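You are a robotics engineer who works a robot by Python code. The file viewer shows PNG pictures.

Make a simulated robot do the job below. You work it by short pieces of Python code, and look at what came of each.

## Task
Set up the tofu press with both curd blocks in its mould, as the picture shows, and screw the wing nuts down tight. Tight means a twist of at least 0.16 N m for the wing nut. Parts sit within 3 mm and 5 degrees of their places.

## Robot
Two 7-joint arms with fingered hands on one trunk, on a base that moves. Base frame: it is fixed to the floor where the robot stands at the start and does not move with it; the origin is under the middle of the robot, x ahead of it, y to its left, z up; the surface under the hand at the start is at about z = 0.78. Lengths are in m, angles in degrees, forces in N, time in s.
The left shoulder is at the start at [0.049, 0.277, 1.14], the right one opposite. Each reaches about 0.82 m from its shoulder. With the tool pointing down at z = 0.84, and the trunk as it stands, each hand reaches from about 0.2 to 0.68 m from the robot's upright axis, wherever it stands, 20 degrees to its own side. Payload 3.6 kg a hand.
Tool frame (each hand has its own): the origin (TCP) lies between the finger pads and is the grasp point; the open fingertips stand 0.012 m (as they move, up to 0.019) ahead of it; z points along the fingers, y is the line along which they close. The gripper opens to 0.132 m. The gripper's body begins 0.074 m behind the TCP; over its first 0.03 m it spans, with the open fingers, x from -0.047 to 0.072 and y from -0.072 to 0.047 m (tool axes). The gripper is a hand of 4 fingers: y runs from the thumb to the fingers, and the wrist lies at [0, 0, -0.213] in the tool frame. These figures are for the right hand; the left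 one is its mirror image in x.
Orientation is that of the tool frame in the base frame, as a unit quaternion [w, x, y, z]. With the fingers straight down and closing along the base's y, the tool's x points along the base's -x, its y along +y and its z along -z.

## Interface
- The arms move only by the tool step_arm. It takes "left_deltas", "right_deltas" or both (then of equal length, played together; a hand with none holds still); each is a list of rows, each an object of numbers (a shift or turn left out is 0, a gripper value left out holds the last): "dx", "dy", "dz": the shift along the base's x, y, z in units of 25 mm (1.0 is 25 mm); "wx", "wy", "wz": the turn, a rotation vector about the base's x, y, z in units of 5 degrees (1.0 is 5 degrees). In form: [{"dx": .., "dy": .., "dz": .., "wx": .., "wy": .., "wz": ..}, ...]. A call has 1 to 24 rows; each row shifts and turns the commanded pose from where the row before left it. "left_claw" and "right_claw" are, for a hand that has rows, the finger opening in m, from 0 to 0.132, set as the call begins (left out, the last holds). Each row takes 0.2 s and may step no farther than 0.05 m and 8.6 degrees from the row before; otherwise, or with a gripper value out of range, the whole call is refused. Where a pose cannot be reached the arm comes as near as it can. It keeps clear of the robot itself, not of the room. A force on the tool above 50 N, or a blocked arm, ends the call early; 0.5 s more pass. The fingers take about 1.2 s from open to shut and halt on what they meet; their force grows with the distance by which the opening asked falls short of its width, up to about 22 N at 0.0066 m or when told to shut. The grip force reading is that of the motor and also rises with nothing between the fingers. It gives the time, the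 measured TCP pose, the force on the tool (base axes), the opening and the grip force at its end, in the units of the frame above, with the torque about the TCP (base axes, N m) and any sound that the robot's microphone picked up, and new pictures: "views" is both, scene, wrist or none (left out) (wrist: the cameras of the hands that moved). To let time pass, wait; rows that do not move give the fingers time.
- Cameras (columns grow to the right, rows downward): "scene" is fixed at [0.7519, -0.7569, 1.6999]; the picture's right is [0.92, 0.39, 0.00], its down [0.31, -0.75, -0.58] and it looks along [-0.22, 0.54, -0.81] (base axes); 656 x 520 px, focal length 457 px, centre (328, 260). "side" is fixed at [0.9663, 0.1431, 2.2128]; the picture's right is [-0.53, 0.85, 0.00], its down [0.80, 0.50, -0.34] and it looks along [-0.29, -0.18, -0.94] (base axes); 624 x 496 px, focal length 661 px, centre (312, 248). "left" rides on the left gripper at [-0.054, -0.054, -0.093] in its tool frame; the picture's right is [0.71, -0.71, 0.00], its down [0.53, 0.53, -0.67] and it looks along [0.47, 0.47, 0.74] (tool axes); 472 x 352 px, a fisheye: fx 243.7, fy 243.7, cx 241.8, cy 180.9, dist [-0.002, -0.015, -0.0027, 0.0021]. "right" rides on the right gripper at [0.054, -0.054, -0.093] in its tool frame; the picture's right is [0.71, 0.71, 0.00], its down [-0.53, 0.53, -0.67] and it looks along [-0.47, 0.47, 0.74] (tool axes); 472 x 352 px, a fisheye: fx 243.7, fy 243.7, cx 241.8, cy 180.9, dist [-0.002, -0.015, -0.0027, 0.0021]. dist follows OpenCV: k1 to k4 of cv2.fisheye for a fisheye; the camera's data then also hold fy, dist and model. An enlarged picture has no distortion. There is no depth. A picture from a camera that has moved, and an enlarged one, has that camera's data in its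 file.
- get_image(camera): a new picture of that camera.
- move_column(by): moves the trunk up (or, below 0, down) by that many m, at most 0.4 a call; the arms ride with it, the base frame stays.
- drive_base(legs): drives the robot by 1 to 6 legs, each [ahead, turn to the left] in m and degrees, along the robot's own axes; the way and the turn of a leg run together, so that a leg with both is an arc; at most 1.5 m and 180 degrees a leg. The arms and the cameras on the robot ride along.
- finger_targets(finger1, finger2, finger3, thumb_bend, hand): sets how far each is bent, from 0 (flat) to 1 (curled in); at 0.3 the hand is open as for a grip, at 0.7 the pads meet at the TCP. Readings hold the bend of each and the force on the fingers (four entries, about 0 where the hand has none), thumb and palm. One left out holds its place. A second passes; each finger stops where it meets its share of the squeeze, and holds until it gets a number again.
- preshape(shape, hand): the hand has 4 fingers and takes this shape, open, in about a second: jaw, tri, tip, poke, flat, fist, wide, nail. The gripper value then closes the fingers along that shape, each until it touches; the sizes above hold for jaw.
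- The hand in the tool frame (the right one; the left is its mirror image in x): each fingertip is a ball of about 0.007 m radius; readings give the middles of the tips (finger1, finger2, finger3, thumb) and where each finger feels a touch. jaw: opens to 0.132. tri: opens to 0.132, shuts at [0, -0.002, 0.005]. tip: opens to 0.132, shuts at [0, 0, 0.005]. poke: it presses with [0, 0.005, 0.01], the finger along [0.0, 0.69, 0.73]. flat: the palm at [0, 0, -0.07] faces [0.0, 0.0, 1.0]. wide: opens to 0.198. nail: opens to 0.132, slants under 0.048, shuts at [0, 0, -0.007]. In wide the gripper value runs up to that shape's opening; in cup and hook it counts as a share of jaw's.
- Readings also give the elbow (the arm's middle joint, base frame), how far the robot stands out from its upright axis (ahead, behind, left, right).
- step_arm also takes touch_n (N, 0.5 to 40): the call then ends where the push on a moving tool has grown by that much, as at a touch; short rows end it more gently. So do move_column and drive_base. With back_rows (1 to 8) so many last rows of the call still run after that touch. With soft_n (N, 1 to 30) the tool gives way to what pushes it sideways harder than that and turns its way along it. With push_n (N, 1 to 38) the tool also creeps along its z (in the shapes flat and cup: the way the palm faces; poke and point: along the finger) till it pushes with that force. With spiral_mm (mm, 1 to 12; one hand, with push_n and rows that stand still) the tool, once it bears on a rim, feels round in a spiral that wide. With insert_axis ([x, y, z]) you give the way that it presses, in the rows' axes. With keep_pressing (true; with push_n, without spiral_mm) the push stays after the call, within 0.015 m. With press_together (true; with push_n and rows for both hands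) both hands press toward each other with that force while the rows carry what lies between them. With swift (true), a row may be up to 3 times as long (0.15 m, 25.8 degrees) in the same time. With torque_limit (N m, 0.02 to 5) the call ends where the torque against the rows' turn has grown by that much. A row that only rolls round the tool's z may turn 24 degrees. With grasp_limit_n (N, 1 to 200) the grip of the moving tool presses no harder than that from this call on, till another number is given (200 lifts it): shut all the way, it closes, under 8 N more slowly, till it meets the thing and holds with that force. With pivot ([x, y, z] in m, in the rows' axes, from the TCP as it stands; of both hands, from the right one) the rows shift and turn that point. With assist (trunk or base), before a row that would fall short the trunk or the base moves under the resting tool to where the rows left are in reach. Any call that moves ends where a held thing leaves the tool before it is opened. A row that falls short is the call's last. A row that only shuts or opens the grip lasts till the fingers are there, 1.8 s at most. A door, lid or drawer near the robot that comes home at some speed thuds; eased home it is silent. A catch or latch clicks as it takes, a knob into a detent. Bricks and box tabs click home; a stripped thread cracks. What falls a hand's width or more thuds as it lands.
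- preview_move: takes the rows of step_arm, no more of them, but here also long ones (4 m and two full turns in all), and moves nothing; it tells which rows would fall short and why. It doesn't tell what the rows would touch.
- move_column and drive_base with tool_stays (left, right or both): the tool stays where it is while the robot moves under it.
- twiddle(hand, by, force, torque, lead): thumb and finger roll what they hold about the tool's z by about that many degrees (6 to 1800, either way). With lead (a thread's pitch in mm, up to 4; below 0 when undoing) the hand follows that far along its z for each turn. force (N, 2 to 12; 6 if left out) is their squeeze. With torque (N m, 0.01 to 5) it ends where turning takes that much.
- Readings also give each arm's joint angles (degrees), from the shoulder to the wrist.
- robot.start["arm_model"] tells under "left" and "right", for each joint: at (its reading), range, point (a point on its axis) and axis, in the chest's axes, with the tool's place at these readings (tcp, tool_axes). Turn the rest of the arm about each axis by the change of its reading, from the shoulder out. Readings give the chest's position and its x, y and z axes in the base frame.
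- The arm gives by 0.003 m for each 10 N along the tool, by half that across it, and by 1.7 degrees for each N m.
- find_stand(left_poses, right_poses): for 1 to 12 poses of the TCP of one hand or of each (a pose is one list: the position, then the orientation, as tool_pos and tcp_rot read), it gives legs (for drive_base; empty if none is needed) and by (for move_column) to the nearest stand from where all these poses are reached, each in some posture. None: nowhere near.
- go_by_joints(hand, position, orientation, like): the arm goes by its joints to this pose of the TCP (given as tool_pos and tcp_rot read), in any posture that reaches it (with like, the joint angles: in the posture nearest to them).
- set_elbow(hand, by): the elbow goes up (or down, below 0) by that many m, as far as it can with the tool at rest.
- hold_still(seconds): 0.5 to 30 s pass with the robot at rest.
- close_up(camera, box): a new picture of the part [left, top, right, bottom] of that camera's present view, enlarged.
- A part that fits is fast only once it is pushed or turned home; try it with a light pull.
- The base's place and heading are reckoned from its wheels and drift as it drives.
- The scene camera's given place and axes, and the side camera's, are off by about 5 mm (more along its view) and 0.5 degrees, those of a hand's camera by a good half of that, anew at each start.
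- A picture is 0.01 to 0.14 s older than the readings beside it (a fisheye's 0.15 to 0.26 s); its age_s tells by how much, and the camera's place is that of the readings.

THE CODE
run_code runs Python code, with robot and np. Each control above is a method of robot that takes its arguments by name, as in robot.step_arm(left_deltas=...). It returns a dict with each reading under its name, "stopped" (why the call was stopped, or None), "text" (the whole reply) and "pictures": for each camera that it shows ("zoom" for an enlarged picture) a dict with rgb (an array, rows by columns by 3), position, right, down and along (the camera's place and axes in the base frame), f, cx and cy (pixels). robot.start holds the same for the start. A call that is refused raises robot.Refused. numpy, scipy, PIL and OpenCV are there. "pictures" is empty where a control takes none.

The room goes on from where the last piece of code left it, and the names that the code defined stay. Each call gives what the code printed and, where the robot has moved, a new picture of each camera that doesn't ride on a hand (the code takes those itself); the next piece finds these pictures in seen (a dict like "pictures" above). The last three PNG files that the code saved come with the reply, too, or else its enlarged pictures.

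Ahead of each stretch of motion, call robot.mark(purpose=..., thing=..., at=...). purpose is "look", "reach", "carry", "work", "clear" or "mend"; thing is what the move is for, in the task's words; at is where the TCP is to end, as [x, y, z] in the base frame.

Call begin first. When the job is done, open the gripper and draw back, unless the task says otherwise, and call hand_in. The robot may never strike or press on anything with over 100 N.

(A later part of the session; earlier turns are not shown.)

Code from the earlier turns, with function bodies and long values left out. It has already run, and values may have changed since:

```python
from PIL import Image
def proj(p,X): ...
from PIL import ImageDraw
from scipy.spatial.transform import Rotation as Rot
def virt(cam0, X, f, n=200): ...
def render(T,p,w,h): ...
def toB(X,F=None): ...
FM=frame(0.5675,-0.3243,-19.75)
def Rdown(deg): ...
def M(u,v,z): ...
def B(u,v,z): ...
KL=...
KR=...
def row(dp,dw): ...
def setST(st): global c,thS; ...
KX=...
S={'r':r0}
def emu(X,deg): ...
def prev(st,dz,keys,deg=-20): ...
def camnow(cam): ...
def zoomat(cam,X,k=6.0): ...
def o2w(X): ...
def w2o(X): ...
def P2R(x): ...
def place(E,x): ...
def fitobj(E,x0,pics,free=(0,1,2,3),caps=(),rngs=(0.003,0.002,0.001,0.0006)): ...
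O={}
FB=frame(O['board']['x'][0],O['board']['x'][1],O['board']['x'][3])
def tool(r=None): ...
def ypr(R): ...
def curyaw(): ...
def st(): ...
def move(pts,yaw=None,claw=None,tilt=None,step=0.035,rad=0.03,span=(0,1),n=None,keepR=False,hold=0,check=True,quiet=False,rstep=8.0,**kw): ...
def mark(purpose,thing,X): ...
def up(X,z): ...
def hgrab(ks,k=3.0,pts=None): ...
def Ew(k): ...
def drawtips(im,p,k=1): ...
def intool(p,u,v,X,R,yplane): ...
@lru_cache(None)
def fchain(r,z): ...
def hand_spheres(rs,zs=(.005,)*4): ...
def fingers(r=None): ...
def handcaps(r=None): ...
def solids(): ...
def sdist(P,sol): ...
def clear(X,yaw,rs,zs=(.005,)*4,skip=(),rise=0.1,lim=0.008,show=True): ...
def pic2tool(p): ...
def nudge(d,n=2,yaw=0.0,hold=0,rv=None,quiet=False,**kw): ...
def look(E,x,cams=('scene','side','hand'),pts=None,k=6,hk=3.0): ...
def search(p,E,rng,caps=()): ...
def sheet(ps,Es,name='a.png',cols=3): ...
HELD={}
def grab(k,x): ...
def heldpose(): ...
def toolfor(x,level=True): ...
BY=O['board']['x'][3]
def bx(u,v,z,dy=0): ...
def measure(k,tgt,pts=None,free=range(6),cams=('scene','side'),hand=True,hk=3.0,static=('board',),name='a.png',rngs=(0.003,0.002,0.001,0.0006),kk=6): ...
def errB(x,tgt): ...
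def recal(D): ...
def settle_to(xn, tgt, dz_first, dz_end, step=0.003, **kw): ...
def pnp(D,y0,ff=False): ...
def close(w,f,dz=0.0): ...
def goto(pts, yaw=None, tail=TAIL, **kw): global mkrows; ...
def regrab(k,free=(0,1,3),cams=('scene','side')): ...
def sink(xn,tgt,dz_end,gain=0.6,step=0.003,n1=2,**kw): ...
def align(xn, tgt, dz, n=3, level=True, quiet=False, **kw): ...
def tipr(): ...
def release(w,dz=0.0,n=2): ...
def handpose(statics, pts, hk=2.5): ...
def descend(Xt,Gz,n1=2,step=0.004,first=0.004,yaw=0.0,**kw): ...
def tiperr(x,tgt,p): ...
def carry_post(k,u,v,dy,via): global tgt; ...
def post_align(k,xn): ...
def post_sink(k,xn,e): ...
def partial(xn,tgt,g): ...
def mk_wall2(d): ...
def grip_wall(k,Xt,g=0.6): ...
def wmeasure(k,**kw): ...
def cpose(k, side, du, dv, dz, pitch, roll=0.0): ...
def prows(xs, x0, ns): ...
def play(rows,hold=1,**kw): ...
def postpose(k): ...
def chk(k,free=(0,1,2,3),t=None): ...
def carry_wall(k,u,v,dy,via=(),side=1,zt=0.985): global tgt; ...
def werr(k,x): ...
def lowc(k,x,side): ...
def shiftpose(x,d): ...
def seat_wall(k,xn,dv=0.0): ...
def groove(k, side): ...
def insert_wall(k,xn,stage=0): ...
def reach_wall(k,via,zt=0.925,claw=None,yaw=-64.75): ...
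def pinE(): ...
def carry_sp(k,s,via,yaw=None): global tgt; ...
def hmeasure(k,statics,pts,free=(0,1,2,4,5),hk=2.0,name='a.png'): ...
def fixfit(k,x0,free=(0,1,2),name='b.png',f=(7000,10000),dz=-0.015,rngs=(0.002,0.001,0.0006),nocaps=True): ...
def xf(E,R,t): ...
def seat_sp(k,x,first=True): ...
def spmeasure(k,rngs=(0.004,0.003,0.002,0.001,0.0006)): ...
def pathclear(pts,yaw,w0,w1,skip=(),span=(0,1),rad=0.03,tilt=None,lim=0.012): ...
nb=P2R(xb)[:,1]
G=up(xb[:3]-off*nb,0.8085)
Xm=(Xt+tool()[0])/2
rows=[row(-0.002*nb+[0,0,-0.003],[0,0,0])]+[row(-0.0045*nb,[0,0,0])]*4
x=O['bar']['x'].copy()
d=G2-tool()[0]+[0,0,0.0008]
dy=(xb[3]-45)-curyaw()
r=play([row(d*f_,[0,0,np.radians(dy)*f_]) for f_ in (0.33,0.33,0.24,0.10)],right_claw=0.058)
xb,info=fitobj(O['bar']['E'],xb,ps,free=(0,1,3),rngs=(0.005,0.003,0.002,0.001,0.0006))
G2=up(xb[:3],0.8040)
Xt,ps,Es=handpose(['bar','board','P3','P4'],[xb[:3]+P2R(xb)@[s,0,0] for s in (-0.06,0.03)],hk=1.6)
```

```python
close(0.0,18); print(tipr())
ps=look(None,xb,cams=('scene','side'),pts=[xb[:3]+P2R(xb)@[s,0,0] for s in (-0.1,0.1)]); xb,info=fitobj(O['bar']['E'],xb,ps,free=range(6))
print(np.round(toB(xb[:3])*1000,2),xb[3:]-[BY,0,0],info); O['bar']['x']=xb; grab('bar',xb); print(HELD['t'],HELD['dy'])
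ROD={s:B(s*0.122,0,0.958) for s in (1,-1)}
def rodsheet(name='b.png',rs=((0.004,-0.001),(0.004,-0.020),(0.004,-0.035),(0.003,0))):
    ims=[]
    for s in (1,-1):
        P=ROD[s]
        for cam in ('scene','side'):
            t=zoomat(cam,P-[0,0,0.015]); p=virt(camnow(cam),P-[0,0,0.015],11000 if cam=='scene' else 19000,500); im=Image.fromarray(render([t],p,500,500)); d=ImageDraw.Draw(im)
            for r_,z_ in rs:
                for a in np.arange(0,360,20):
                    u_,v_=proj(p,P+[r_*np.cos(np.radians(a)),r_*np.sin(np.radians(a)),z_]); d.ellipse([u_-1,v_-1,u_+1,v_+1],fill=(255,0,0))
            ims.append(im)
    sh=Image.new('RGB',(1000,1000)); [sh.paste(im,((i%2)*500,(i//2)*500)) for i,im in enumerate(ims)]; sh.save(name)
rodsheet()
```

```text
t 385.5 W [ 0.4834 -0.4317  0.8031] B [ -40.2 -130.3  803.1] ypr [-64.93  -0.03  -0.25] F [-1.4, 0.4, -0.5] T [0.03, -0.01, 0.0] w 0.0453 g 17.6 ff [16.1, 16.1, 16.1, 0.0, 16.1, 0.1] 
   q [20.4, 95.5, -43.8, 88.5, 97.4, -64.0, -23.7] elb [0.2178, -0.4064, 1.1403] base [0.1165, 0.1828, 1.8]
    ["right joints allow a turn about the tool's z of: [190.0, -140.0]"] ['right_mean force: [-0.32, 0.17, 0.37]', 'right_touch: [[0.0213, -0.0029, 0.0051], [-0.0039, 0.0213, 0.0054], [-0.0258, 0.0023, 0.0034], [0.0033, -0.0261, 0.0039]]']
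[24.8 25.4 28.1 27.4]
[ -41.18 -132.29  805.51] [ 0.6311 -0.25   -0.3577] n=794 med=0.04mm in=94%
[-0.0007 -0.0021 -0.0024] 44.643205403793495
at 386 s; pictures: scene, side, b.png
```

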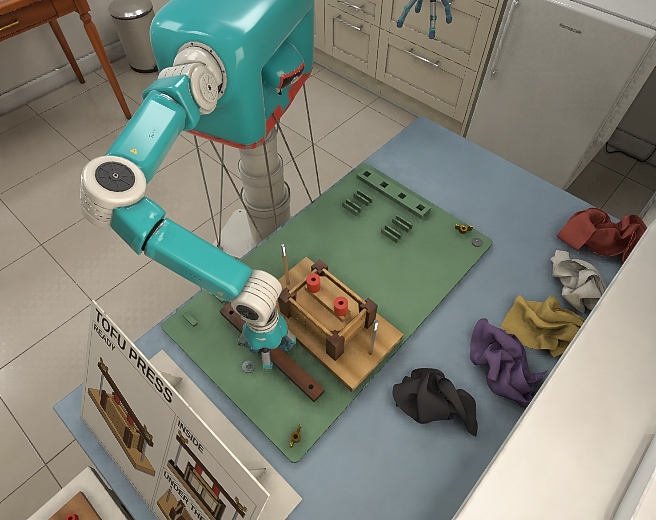

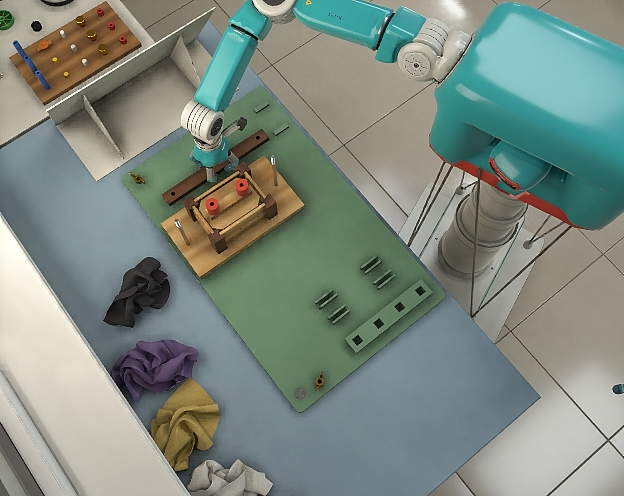

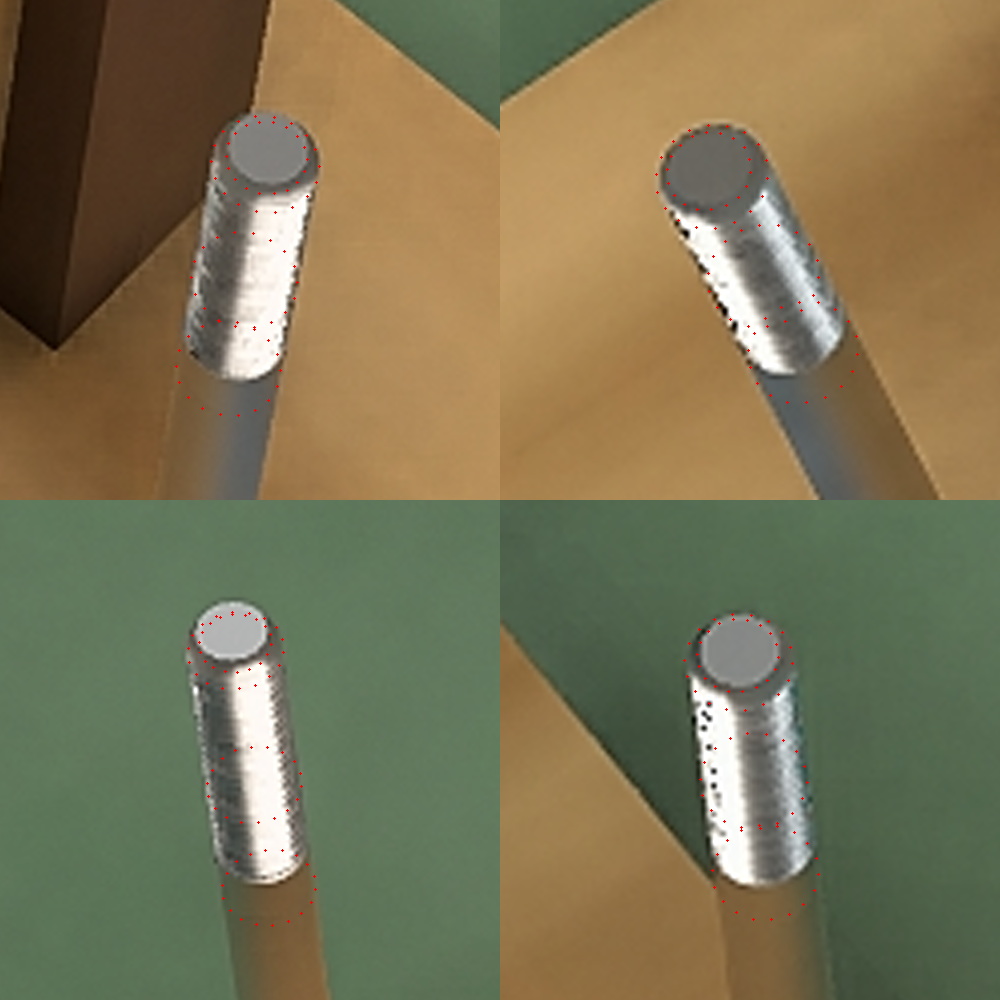

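```python
def rayof(p,u,v):
    d=np.array(p['along'])+np.array(p['right'])*(u-p['cx'])/p['f']+np.array(p['down'])*(v-p['cy'])/p['f']; return np.array(p['position']),d/np.linalg.norm(d)
def tri2(rs):
    A=sum(np.eye(3)-np.outer(d,d) for o,d in rs); b=sum((np.eye(3)-np.outer(d,d))@o for o,d in rs); X=np.linalg.solve(A,b)
    return X,[np.linalg.norm(np.cross(X-o,d))*1000 for o,d in rs]
obs={1:((268,146),(208,168)),-1:((230,131),(240,150))}
for s in (1,-1):
    P=ROD[s]-[0,0,0.015]; X,e=tri2([rayof(virt(camnow(cam),P,f_,500),*uv) for cam,f_,uv in zip(('scene','side'),(11000,19000),obs[s])]); print(s,np.round(toB(X)*1000,2),e); ROD[s]=X
mid=(ROD[1]+ROD[-1])/2; dd=ROD[1]-ROD[-1]; hd=np.degrees(np.arctan2(dd[1],dd[0])); print(hd-BY,np.linalg.norm(dd))
tgt=np.r_[mid[:2],0.925+0.0158,hd,0,0]
def holes(x):
    out=[]
    for s in (-1,1):
        c=x[:3]+P2R(x)@[s*0.1222,0,-0.0158]-ROD[s]; out.append(np.array([c@FB[1],c@FB[2],c[2]]))
    print('hole - rod top',np.round(out[0]*1000,2),np.round(out[1]*1000,2)); return out
def bmeasure(rngs=(0.003,0.002,0.001,0.0006)):
    x=measure('bar',tgt,pts=[[-0.11,0,0],[0.11,0,0]],hand=False,static=(),rngs=rngs); grab('bar',x); holes(x); return x
HELD['R']=Rdown(curyaw()).T@P2R([0,0,0,HELD['dy']+curyaw(),0,0])
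Xh,yh,T=toolfor(tgt+[0,0,0.041,0,0,0],False); X0=tool()[0]
mark('carry','bar',toolfor(tgt,False)[0])
goto([up(X0,0.90),B(-0.025,-0.085,1.0),up(Xh,1.002),Xh],yaw=yh,span=(0.3,0.85),rad=0.035,step=0.03,tail=[0.006,0.004,0.003,0.002])
xn=bmeasure(rngs=(0.005,0.003,0.002,0.001,0.0006))
```

```text
1 [121.89   0.28 959.25] [np.float64(0.11423459781416992), np.float64(0.11423459781417672)]
-1 [-122.32    0.11  959.14] [np.float64(0.22570497383723706), np.float64(0.22570497383723717)]
0.03993269136790545 0.24421049205773324
t 389.0 W [ 0.568  -0.3228  0.9783] B [ -0.1   1.6 978.3] ypr [-65.5    0.03   0.25] F [1.0, 0.2, -0.7] T [-0.02, 0.0, -0.03] w 0.0452 g 17.9 ff [17.3, 17.5, 17.6, 0.1, 17.4, 0.0] 
   q [47.5, 86.6, -32.9, 92.2, 92.7, -99.4, -5.1] elb [0.2863, -0.3894, 1.1426] base [0.1165, 0.1828, 1.8]
    ["right joints allow a turn about the tool's z of: [170.0, -160.0]"] ['right_touch: [[0.0223, -0.0032, 0.0056], [-0.0031, 0.0216, 0.0047], [-0.0263, 0.0022, 0.0041], [0.003, -0.0256, 0.004]]']
   err [-0.9 -0.6 -1.1]
pred-tgt du,dv,dz=-0.87 -0.56 39.90 mm  dyaw 0.02 pitch -0.16 roll 0.20
fixed-tgt du,dv,dz=-0.45 0.27 40.48 mm  dyaw 0.08 pitch -0.59 roll 0.05 n=828 med=0.03mm in=95%
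hole - rod top [-0.37  0.11  5.08] [-0.2   0.47  7.48]
at 389 s; pictures: scene, side, a.png
```

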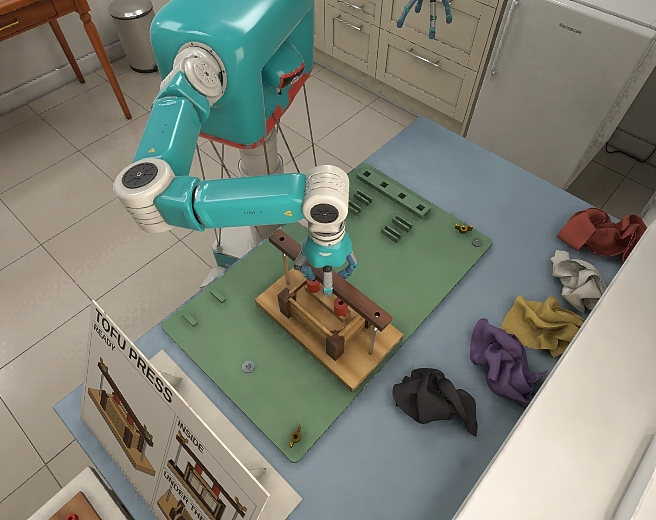

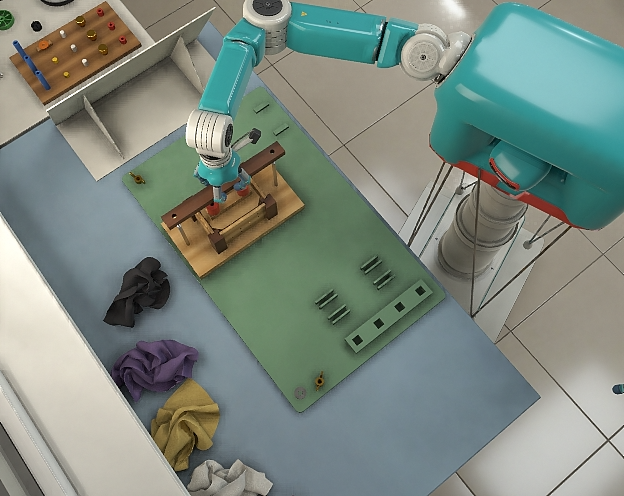

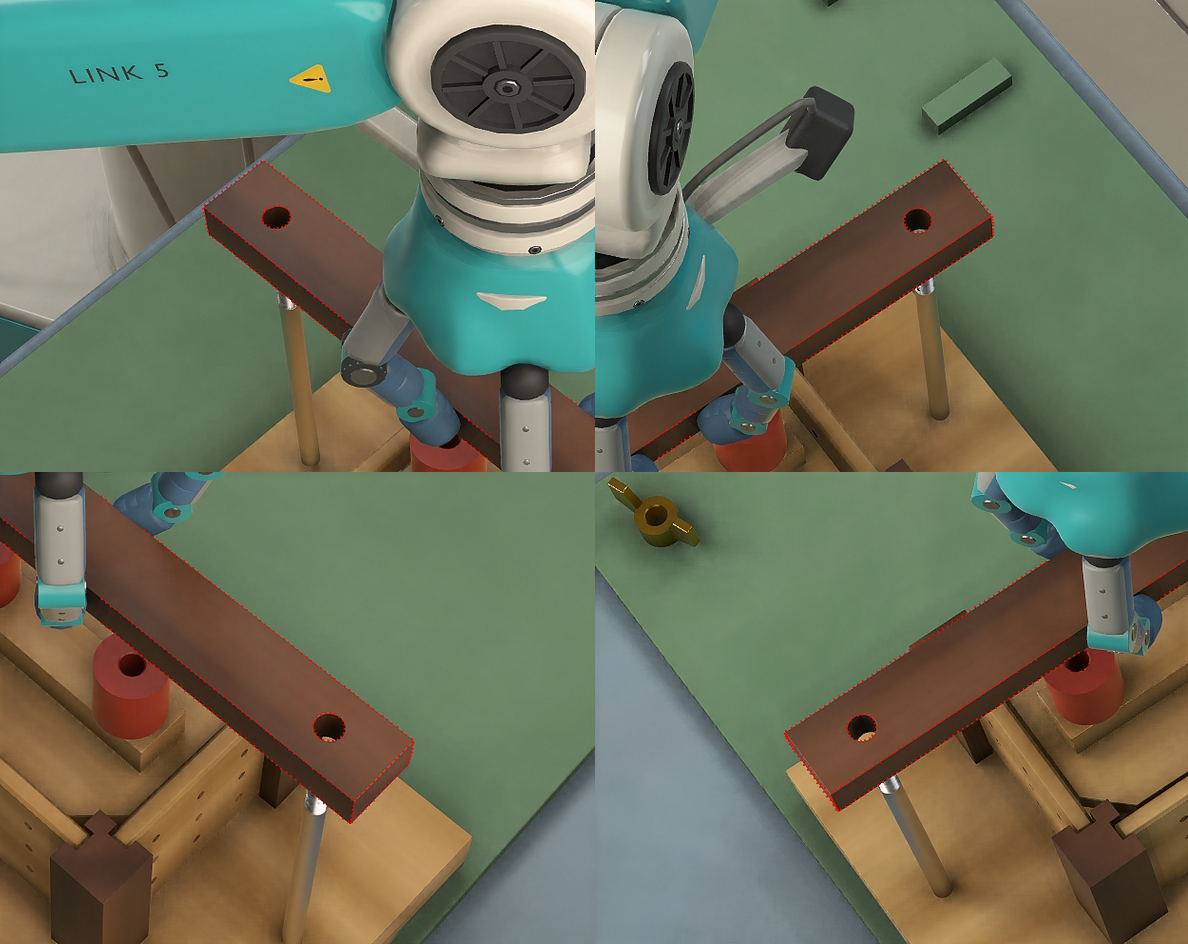

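```python
mark('work','bar',toolfor(tgt,False)[0])
x1=xn.copy(); x1[:2]+=0.5*(tgt[:2]-xn[:2]); x1[2]=tgt[2]+0.036; x1[4]=-0.2
x2=x1.copy(); x2[2]=tgt[2]+0.022
r=play(prows([x1,x2],xn,[2,4]),touch_n=2.5); xn=bmeasure()
if not r.get('stopped') and xn[2]-tgt[2]<0.026 and abs(xn[4])<1.2:
    x1=tgt.copy(); x1[:2]=xn[:2]+0.5*(tgt[:2]-xn[:2]); x1[2]+=0.004; x1[3]=xn[3]+0.5*(tgt[3]-xn[3]); x1[5]=xn[5]; x2=x1.copy(); x2[2]=tgt[2]-0.001
    r=play(prows([x1,x2],xn,[4,3]),touch_n=3); xn=bmeasure()
```

```text
t 390.9 W [ 0.5675 -0.3223  0.961 ] B [ -0.7   1.9 961. ] ypr [-65.5    0.35  -0.09] F [0.1, 0.4, -0.5] T [0.01, 0.0, 0.01] w 0.0452 g 18.4 ff [17.6, 17.4, 17.6, 0.1, 17.5, 0.0] 
   q [45.8, 85.8, -33.9, 92.0, 91.9, -97.3, -5.4] elb [0.2857, -0.3895, 1.1381] base [0.1165, 0.1828, 1.8]
    ["right joints allow a turn about the tool's z of: [170.0, -160.0]"] ['right_touch: [[0.0225, -0.0035, 0.0049], [-0.0027, 0.0219, 0.0048], [-0.0253, 0.0025, 0.0043], [0.0015, -0.0262, 0.0051]]']
pred-tgt du,dv,dz=-1.07 0.56 23.18 mm  dyaw 0.09 pitch -0.11 roll 0.03
fixed-tgt du,dv,dz=0.00 0.17 23.58 mm  dyaw 0.12 pitch 0.01 roll -0.09 n=838 med=0.03mm in=95%
hole - rod top [ -0.1   -0.11 -10.53] [  0.09   0.4  -10.7 ]
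STOPPED: stopped in row 6 (right hand): the force on the tool changed by as much as was asked; the commanded pose now lies on the row's line, as far along as the tool got
t 392.6 W [ 0.5675 -0.323   0.9416] B [ -0.5   1.2 941.6] ypr [-65.5    0.25  -0.03] F [-2.6, 1.3, -0.7] T [-0.05, -0.11, 0.0] w 0.0448 g 18.3 ff [17.0, 18.4, 18.5, 0.0, 17.3, 0.0] 
   q [43.8, 84.9, -34.5, 92.1, 90.5, -94.8, -5.5] elb [0.2875, -0.3884, 1.1324] base [0.1165, 0.1828, 1.8]
    ["right joints allow a turn about the tool's z of: [170.0, -160.0]", "stopped in row 6 (right hand): the force on the tool changed by as much as was asked; the commanded pose now lies on the row's line, as far along as the tool got"] ['right_touch: [[0.0223, -0.0025, 0.005], [-0.0031, 0.0218, 0.0045], [-0.0256, 0.0037, 0.0052], [0.0027, -0.0262, 0.0038]]']
pred-tgt du,dv,dz=0.25 -0.48 4.18 mm  dyaw 0.12 pitch -0.10 roll -0.11
fixed-tgt du,dv,dz=0.98 0.22 3.02 mm  dyaw 0.15 pitch -0.60 roll -0.22 n=827 med=0.03mm in=91%
hole - rod top [  1.06  -0.16 -32.41] [  1.24   0.47 -29.94]
at 393 s; pictures: scene, side, a.png
```

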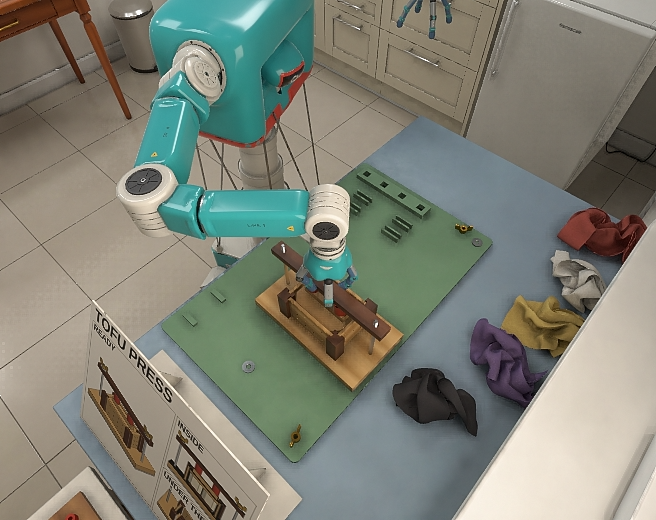

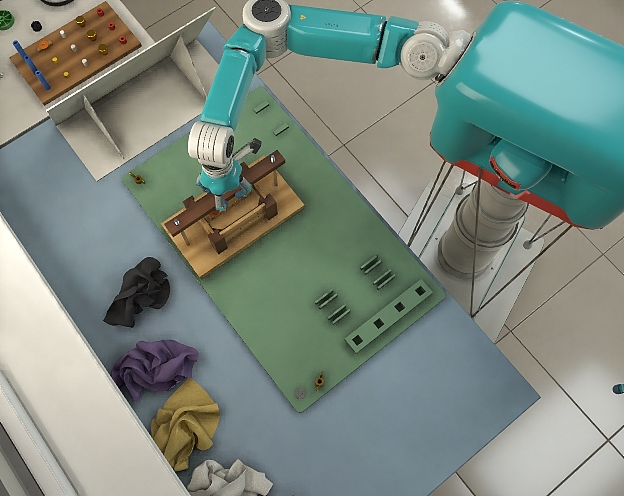

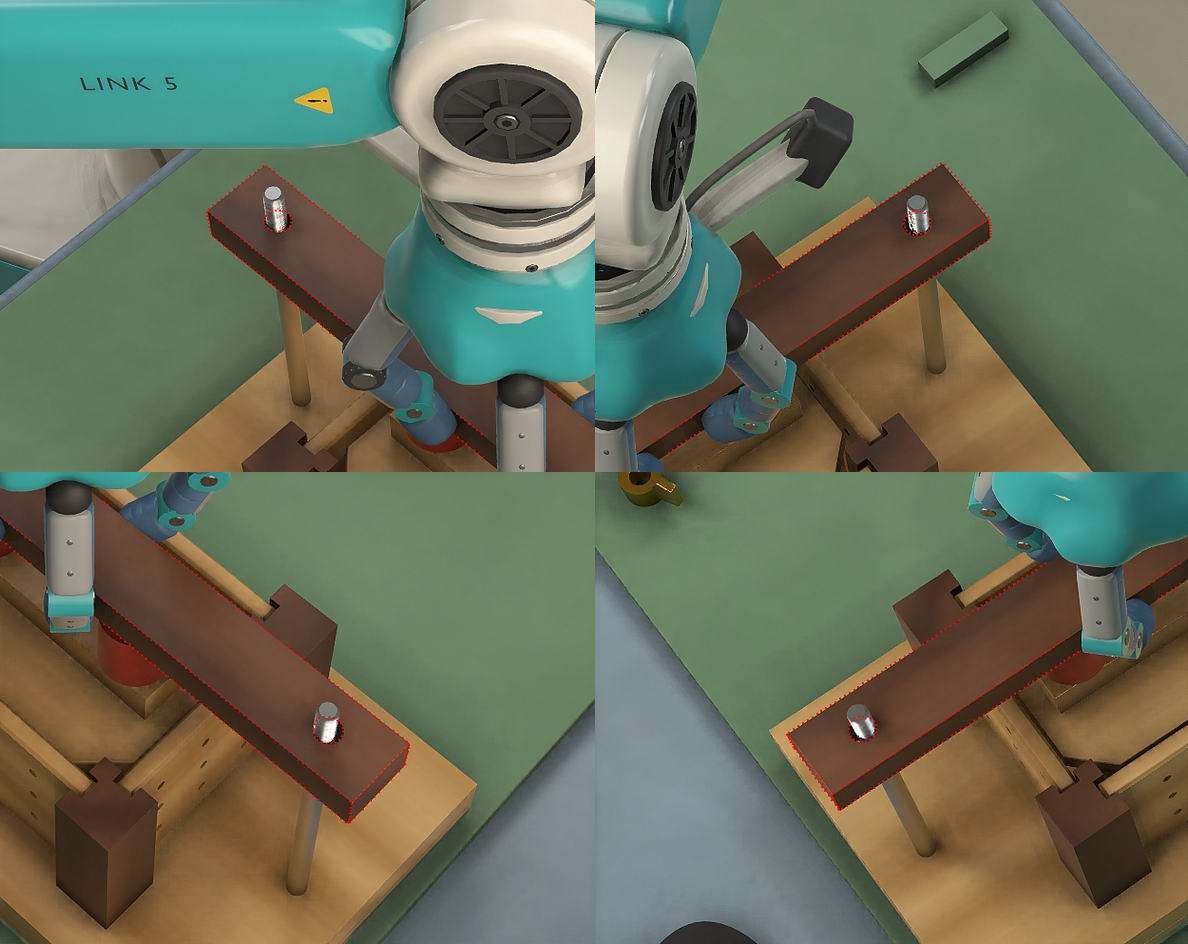

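```python
x1=xn.copy(); x1[:3]+=-0.001*FB[1]+[0,0,-0.0005]; x1[4]=-0.4; x2=x1.copy(); x2[2]=tgt[2]-0.0007
r=play(prows([x1,x2],xn,[1,2]),touch_n=5); xn=bmeasure()
```

```text
STOPPED: stopped in row 4 (right hand): the force on the tool changed by as much as was asked; the commanded pose now lies on the row's line, as far along as the tool got
t 394.1 W [ 0.5674 -0.323   0.9378] B [ -0.6   1.2 937.8] ypr [-65.5    0.16   0.03] F [0.0, -0.6, 2.3] T [0.03, 0.01, -0.02] w 0.0454 g 18.1 ff [19.8, 18.4, 18.1, 0.0, 20.1, 0.0] 
   q [43.1, 85.2, -34.4, 92.8, 90.5, -94.1, -5.2] elb [0.2817, -0.3879, 1.1302] base [0.1165, 0.1828, 1.8]
    ["right joints allow a turn about the tool's z of: [170.0, -160.0]", "stopped in row 4 (right hand): the force on the tool changed by as much as was asked; the commanded pose now lies on the row's line, as far along as the tool got"] ['right_touch: [[0.0216, -0.0033, 0.006], [-0.003, 0.0212, 0.0056], [-0.026, 0.0028, 0.0047], [0.0024, -0.0254, 0.0038]]']
pred-tgt du,dv,dz=0.89 0.18 -0.78 mm  dyaw 0.15 pitch -0.72 roll -0.25
fixed-tgt du,dv,dz=-0.49 0.48 0.17 mm  dyaw 0.10 pitch -0.02 roll -0.28 n=833 med=0.03mm in=92%
hole - rod top [ -0.58   0.18 -34.02] [ -0.39   0.62 -34.02]
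at 394 s; pictures: scene, side, a.png
```

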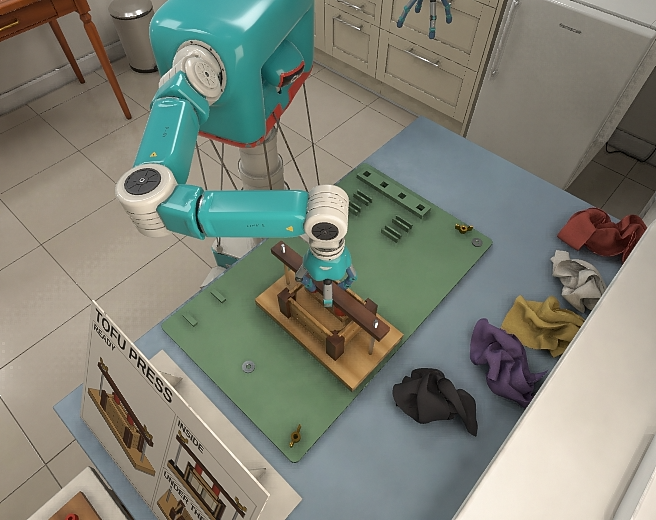

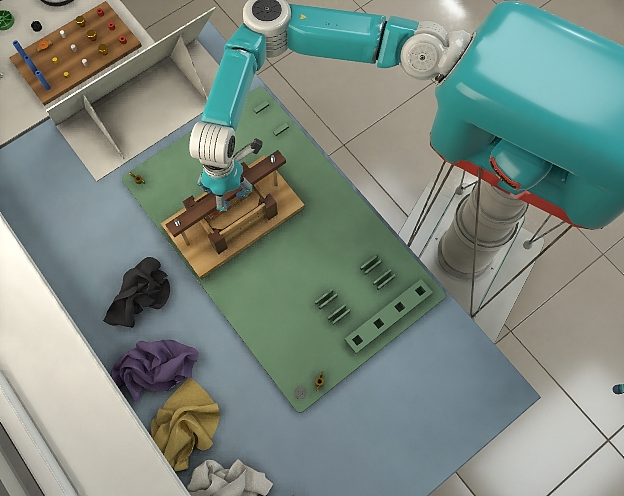

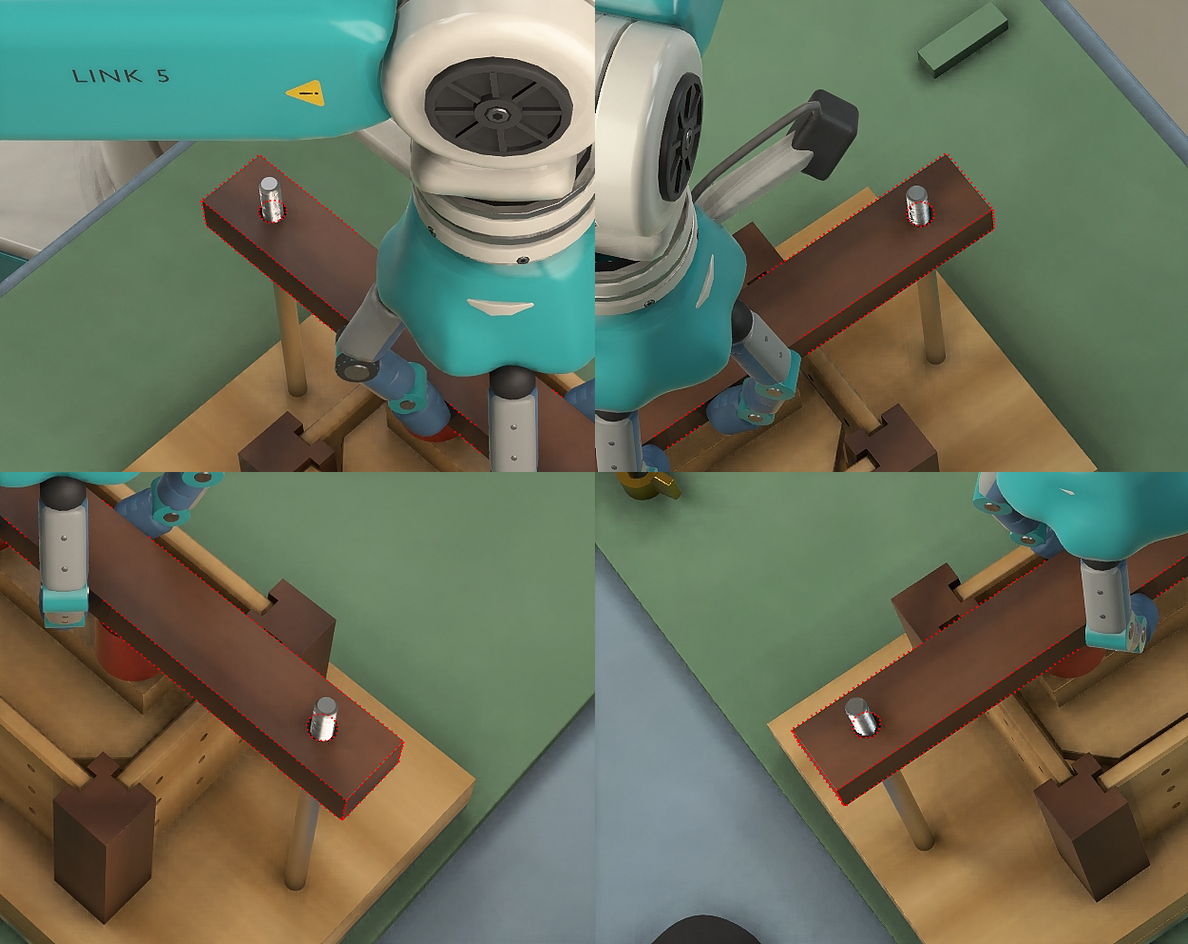

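```python
mark('clear','bar',tool()[0]+[0,0,0.03])
r=release(0.068,n=3); O['bar']['x']=xn.copy()
assert max(r['right_finger forces'])<1.0
print(KL,KR,KX)
for k in ('washL','washR','nutL','nutR'): print(k,np.round(toB(O[k]['x'][:3])*1000,1),O[k].get('d'),O[k]['x'][3])
def Q(yaw):
    q=Rot.from_matrix(Rdown(yaw)).as_quat(); return [float(q[3]),float(q[0]),float(q[1]),float(q[2])]
def ps_(X,yaw): return [float(a) for a in w2o(X)]+Q(yaw)
keys={'washL':up(O['washL']['x'][:3],0.792),'nutL':up(O['nutL']['x'][:3],0.802),'nutR':up(O['nutR']['x'][:3],0.802),'washR':up(O['washR']['x'][:3],0.792),'rodF':up(ROD[1],0.97),'rodN':up(ROD[-1],0.97)}
for ks in (['washL'],['nutL'],['nutR'],['washL','nutL','rodF','rodN'],['nutR','rodF','rodN'],list(keys)):
    r_=robot.find_stand(right_poses=[ps_(keys[k],-66) for k in ks]); print(ks,r_['text'][:300])
```

```text
released: w 0.0676 tips [41.6 39.7 41.4 40.4] ff [0.0, 0.0, 0.0, 0.0, 0.0, 0.1] None F [0.1, 0.3, -0.4]
{'P1': array([0.4941, 0.1277, 0.865 ]), 'P1up': array([0.4941, 0.1277, 0.95  ]), 'P4': array([0.6635, 0.0669, 0.865 ]), 'W1': array([0.4982, 0.0034, 0.85  ]), 'W1up': array([0.4982, 0.0034, 0.95  ]), 'slat3': array([0.5933, 0.0436, 0.8   ]), 'slatL': array([ 0.707, -0.189,  0.8  ]), 'lid': array([ 0.749 , -0.0625,  0.81  ]), 'washL': array([0.8232, 0.0214, 0.8   ]), 'FR': array([ 0.6145, -0.3946,  0.88  ]), 'rodF': array([ 0.6815, -0.3678,  0.96  ])} {'nutR': array([ 0.6075, -0.5717,  0.8   ]), 'spR': array([ 0.2967, -0.3924,  0.81  ]), 'curdR': array([ 0.374, -0.481,  0.82 ]), 'slatRp': array([ 0.5586, -0.3476,  0.83  ]), 'cen': array([ 0.5675, -0.3243,  1.    ]), 'rodN': array([ 0.4535, -0.2807,  0.96  ]), 'rodF': array([ 0.6815, -0.3678,  0.96  ])} {'spL': array([0.707, 0.062, 0.81 ]), 'nutL': array([0.782, 0.044, 0.8  ]), 'washR':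 array([ 0.4576, -0.4821,  0.8   ]), 'slatR': array([ 0.538, -0.508,  0.8  ]), 'bar': array([ 0.4875, -0.416 ,  0.8   ]), 'barup': array([ 0.5675, -0.3243,  1.    ]), 'rodNup': array([ 0.4535, -0.2807,  1.    ])}
washL [115.6 414.2 792.4] [0.0129 0.0051 0.    ] 0.0
washR [ -46.3 -186.7  792.1] [0.0129 0.0051 0.0002] 0.0
nutL [ 69.  420.6 801.1] [0.0089 0.0044 0.0118] 0.0
nutR [ 125.9 -216.8  800.7] [0.0089 0.0044 0.0118] 0.0
['washL'] legs: [[0.0, 63.4], [0.1677, 0.0], [0.0, -33.4]]
by: 0.0
['nutL'] legs: [[0.0, 30.0]]
by: -0.1
['nutR'] legs: [[0.0, 71.6], [-0.2372, 0.0], [0.0, -41.6]]
by: -0.1
['washL', 'nutL', 'rodF', 'rodN'] legs: [[0.0, -90.0], [0.075, 0.0], [0.0, 150.0]]
by: 0.0
['nutR', 'rodF', 'rodN'] legs: [[0.0, 71.6], [-0.2372, 0.0], [0.0, -41.6]]
by: -0.1
['washL', 'nutL', 'nutR', 'washR', 'rodF', 'rodN'] legs: [[0.0, -90.0], [0.15, 0.0], [0.0, 150.0]]
by: -0.1
at 396 s; pictures: scene, side
```

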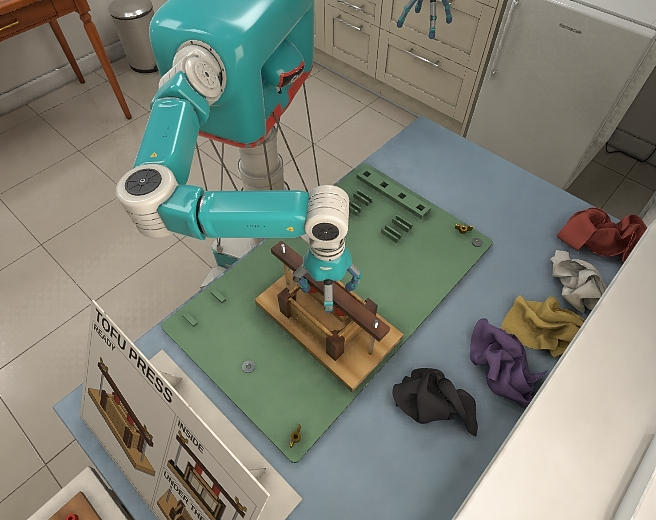

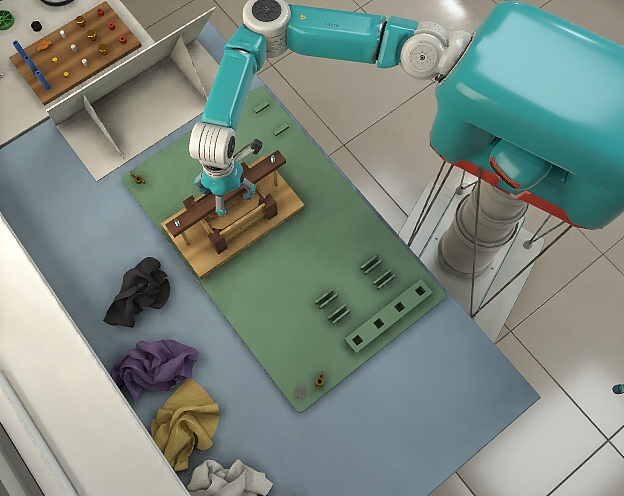

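```python
KX.update({'wL':up(O['washL']['x'][:3],0.790),'nL':up(O['nutL']['x'][:3],0.800),'nR':up(O['nutR']['x'][:3],0.800),'nRup':up(O['nutR']['x'][:3],0.90),'wLup':up(O['washL']['x'][:3],0.86),'wR':up(O['washR']['x'][:3],0.790),'rF':up(ROD[1],0.985),'rN':up(ROD[-1],0.985)})
bx_,by_,bt_=S['r']['robot x, y, heading']; cw=o2w([bx_,by_,0]); dM=cw-FM[0]; u0,v0=dM@FM[1],dM@FM[2]; print(u0,v0,bt_+19.75)
import re
def short(d): return {k:(re.findall(r'0\.\d+ m',v)[:1] or v[:60]) for k,v in d.items()}
for th in (21.55,32,40,48,56):
    for dz in (0,-0.05,-0.1):
        print(th,dz,short(prev((u0,v0,th),dz,['wL','wLup','nL','nR','nRup','wR','rF','rN'],deg=-66)))
```

```text
-0.5936359544396341 0.3246999289669003 21.55
21.55 0 {'wL': ['0.076 m'], 'wLup': ['0.076 m'], 'nL': ['0.026 m'], 'nR': ['0.05 m'], 'nRup': ['0.05 m']}
21.55 -0.05 {'wL': ['0.085 m'], 'wLup': ['0.085 m'], 'nL': ['0.034 m'], 'nR': ['0.056 m'], 'nRup': ['0.056 m']}
21.55 -0.1 {'wL': ['0.103 m'], 'wLup': ['0.103 m'], 'nL': ['0.048 m'], 'nR': ['0.069 m'], 'nRup': ['0.069 m']}
32 0 {'wL': ['0.131 m'], 'wLup': ['0.057 m'], 'nR': ['0.02 m'], 'nRup': ['0.02 m']}
32 -0.05 {'wL': ['0.007 m'], 'wLup': ['0.007 m'], 'nR': ['0.027 m'], 'nRup': ['0.027 m']}
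32 -0.1 {'wL': ['0.018 m'], 'wLup': ['0.018 m'], 'nR': ['0.038 m'], 'nRup': ['0.038 m']}
40 0 {'nR': ['0.008 m'], 'nRup': ['0.008 m']}
40 -0.05 {'nR': ['0.015 m'], 'nRup': ['0.015 m']}
40 -0.1 {'nR': ['0.026 m'], 'nRup': ['0.026 m']}
48 0 {'nR': ['0.008 m'], 'nRup': ['0.008 m']}
48 -0.05 {'nR': ['0.016 m'], 'nRup': ['0.016 m']}
48 -0.1 {'nR': ['0.026 m'], 'nRup': ['0.026 m'], 'wR': ['0.136 m'], 'rN': ['0.078 m']}
56 0 {'wL': ['0.121 m'], 'wLup': ['0.054 m'], 'nL': ['0.068 m'], 'nR': ['0.016 m'], 'nRup': ['0.016 m']}
56 -0.05 {'wL': ['0.07 m'], 'nL': ['0.016 m'], 'nR': ['0.022 m'], 'nRup': ['0.022 m'], 'rN': ['0.103 m']}
56 -0.1 {'wL': ['0.06 m'], 'wLup': ['0.06 m'], 'nL': ['0.06 m'], 'nR': ['0.06 m'], 'nRup': ['0.06 m'], 'wR': ['0.06 m'], 'rF': ['0.06 m'], 'rN': ['0.06 m']}
at 396 s; pictures: scene, side
```

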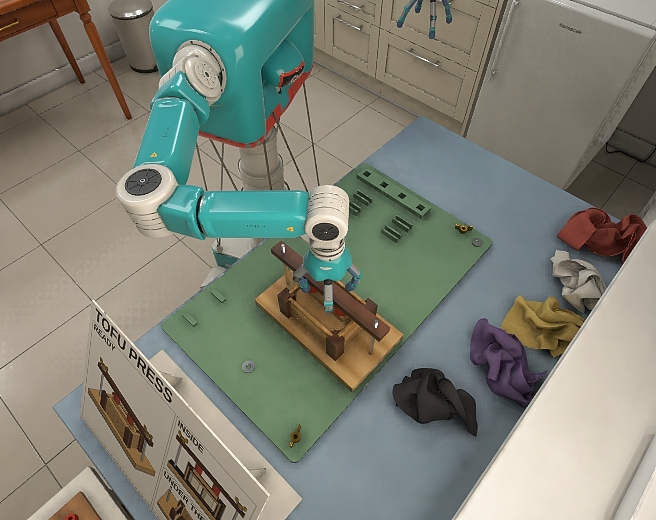

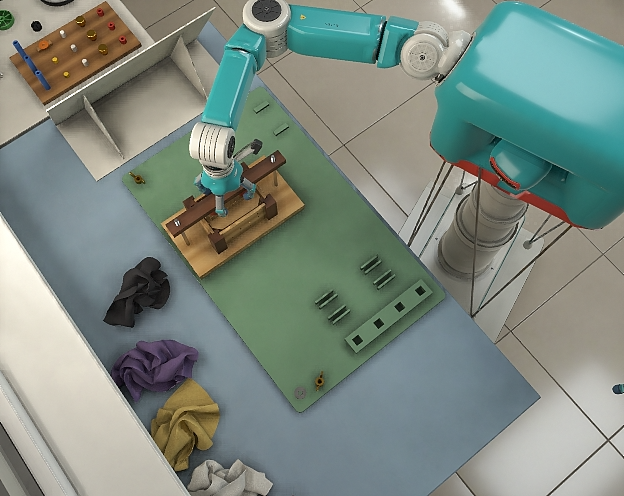

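```python
def prev2(st,dz,pts,deg=-66):
    setST(st); p0=np.array(S['r']['right_tool_pos']); y0=curyaw(); cen,de=emu(B(0.02,0,1.0),deg); cen=cen-[0,0,dz]; out={}
    for k,X in pts.items():
        Xe,_=emu(X,deg); Xe=Xe-[0,0,dz]
        t=robot.preview_move(right_deltas=[row(cen-p0,[0,0,np.radians(de-y0)]),row(Xe-cen,[0,0,0])])['text'].split('\n')[0]
        if not t.startswith('every'): out[k]=(re.findall(r'0\.\d+ m',t)[:1] or t[:60],t[20:34])
    return out
def push(X,st,m):
    sh_=M(st[0],st[1],0)+Rot.from_euler('z',st[2]-19.75,degrees=True).apply([0.049,-0.277,0]); d=(X-sh_); d[2]=0; return X+m*d/np.linalg.norm(d),np.linalg.norm(d)
for st_ in [(u0,v0,44),(-0.582,0.335,44),(-0.585,0.305,42),(-0.585,0.295,40),(-0.585,0.285,38),(-0.585,0.285,34),(-0.595,0.275,36),(-0.595,0.26,36)]:
    pts={'wL+':push(KX['wL'],st_,0.01)[0],'nR':KX['nR'],'nR+':push(KX['nR'],st_,0.01)[0],'rN':KX['rN'],'rN-':push(KX['rN'],st_,-0.02)[0],'rNlow':up(KX['rN'],0.945)}
    for dz in (0,-0.04):
        print(np.round(st_,3),dz,[round(push(KX[k],st_,0)[1],3) for k in ('wL','nR','rN')],prev2(st_,dz,pts))
```

```text
[-0.594  0.325 44.   ] 0 [np.float64(0.551), np.float64(0.617), np.float64(0.29)] {'nR': (['0.026 m'], 'l short: row 2'), 'nR+': (['0.038 m'], 'l short: row 2')}
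[-0.594  0.325 44.   ] -0.04 [np.float64(0.551), np.float64(0.617), np.float64(0.29)] {'nR': (['0.019 m'], 'l short: row 2'), 'nR+': (['0.032 m'], 'l short: row 2')}
[-0.582  0.335 44.   ] 0 [np.float64(0.536), np.float64(0.615), np.float64(0.286)] {'nR': (['0.021 m'], 'l short: row 2'), 'nR+': (['0.034 m'], 'l short: row 2')}
[-0.582  0.335 44.   ] -0.04 [np.float64(0.536), np.float64(0.615), np.float64(0.286)] {'nR': (['0.015 m'], 'l short: row 2'), 'nR+': (['0.028 m'], 'l short: row 2')}
[-0.585  0.305 42.   ] 0 [np.float64(0.562), np.float64(0.599), np.float64(0.273)] {'nR+': (['0.016 m'], 'l short: row 2')}
[-0.585  0.305 42.   ] -0.04 [np.float64(0.562), np.float64(0.599), np.float64(0.273)] {'nR+': (['0.008 m'], 'l short: row 2')}
[-0.585  0.295 40.   ] 0 [np.float64(0.576), np.float64(0.594), np.float64(0.271)] {'nR+': (['0.011 m'], 'l short: row 2')}
[-0.585  0.295 40.   ] -0.04 [np.float64(0.576), np.float64(0.594), np.float64(0.271)] {}
[-0.585  0.285 38.   ] 0 [np.float64(0.591), np.float64(0.589), np.float64(0.27)] {'wL+': (['0.018 m'], 'l short: row 2'), 'nR+': (['0.007 m'], 'l short: row 2')}
[-0.585  0.285 38.   ] -0.04 [np.float64(0.591), np.float64(0.589), np.float64(0.27)] {'wL+': (['0.008 m'], 'l short: row 2')}
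[-0.585  0.285 34.   ] 0 [np.float64(0.61), np.float64(0.594), np.float64(0.279)] {'wL+': (['0.041 m'], 'l short: row 2'), 'nR+': (['0.012 m'], 'l short: row 2')}
[-0.585  0.285 34.   ] -0.04 [np.float64(0.61), np.float64(0.594), np.float64(0.279)] {'wL+': (['0.032 m'], 'l short: row 2'), 'nR+': (['0.005 m'], 'l short: row 2')}
[-0.595  0.275 36.   ] 0 [np.float64(0.614), np.float64(0.595), np.float64(0.281)] {'wL+': (['0.047 m'], 'l short: row 2'), 'nR+': (['0.014 m'], 'l short: row 2')}
[-0.595  0.275 36.   ] -0.04 [np.float64(0.614), np.float64(0.595), np.float64(0.281)] {'wL+': (['0.04 m'], 'l short: row 2'), 'nR+': (['0.007 m'], 'l short: row 2')}
[-0.595  0.26  36.   ] 0 [np.float64(0.622), np.float64(0.587), np.float64(0.277)] {'wL+': (['0.058 m'], 'l short: row 2'), 'nR+': (['0.005 m'], 'l short: row 2')}
[-0.595  0.26  36.   ] -0.04 [np.float64(0.622), np.float64(0.587), np.float64(0.277)] {'wL+': (['0.048 m'], 'l short: row 2')}
at 396 s; pictures: scene, side
```

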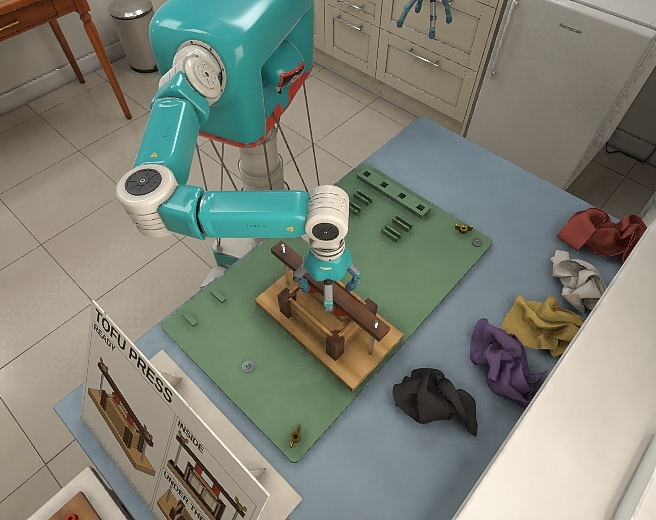

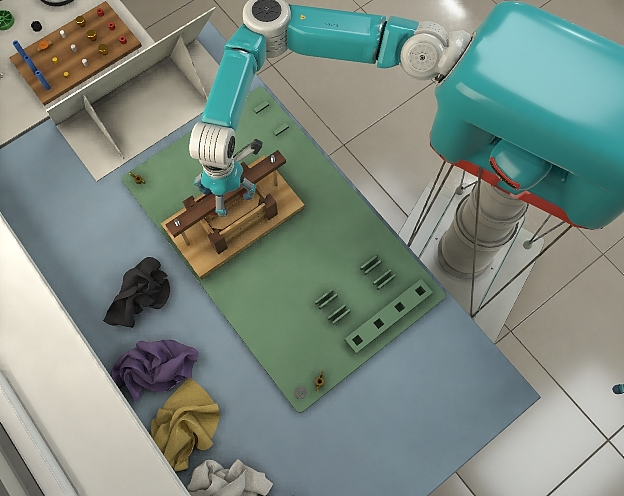

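```python
cs=camnow('side'); cc=camnow('scene')
def onz(p,u,v,z):
    o,d=rayof(p,u,v); return o+d*(z-o[2])/d[2]
for nm,uv in (('strut1 foot',(120,160)),('strut2 foot',(207,95)),('foot corner',(97,178)),('foot corner2',(238,88))): print(nm,np.round(toB(onz(cs,*uv,0.787))*1000))
t=robot.close_up(camera='side',box=[40,0,290,199])['pictures']['zoom']; Image.fromarray(t['rgb']).save('b.png')
ims=[]
for k in ('washR','nutR'):
    P=O[k]['x'][:3]
    for cam in ('scene','side'):
        t=zoomat(cam,P); p=virt(camnow(cam),P,9000 if cam=='scene' else 13000,500); ims.append(Image.fromarray(render([t],p,500,500)))
sh=Image.new('RGB',(1000,1000)); [sh.paste(im,((i%2)*500,(i//2)*500)) for i,im in enumerate(ims)]; sh.save('a.png')
for st_ in [(-0.589,0.267,47),(-0.589,0.275,45)]:
    pts={'wL+':push(KX['wL'],st_,0.015)[0],'nR+':push(KX['nR'],st_,0.015)[0],'rN':KX['rN'],'rN-':push(KX['rN'],st_,-0.02)[0],'rNlow':up(KX['rN'],0.945),'rNhi':up(KX['rN'],1.01)}
    print(np.round(st_,3),[round(push(KX[k],st_,0)[1],3) for k in ('wL','nR','rN')],prev2(st_,0,pts))
```

```text
strut1 foot [ 134. -293.  787.]
strut2 foot [-136. -318.  787.]
foot corner [ 203. -285.  787.]
foot corner2 [-209. -289.  787.]
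[-0.589  0.267 47.   ] [np.float64(0.562), np.float64(0.58), np.float64(0.256)] {}
[-0.589  0.275 45.   ] [np.float64(0.567), np.float64(0.584), np.float64(0.261)] {}
at 396 s; pictures: scene, side, b.png, a.png
```

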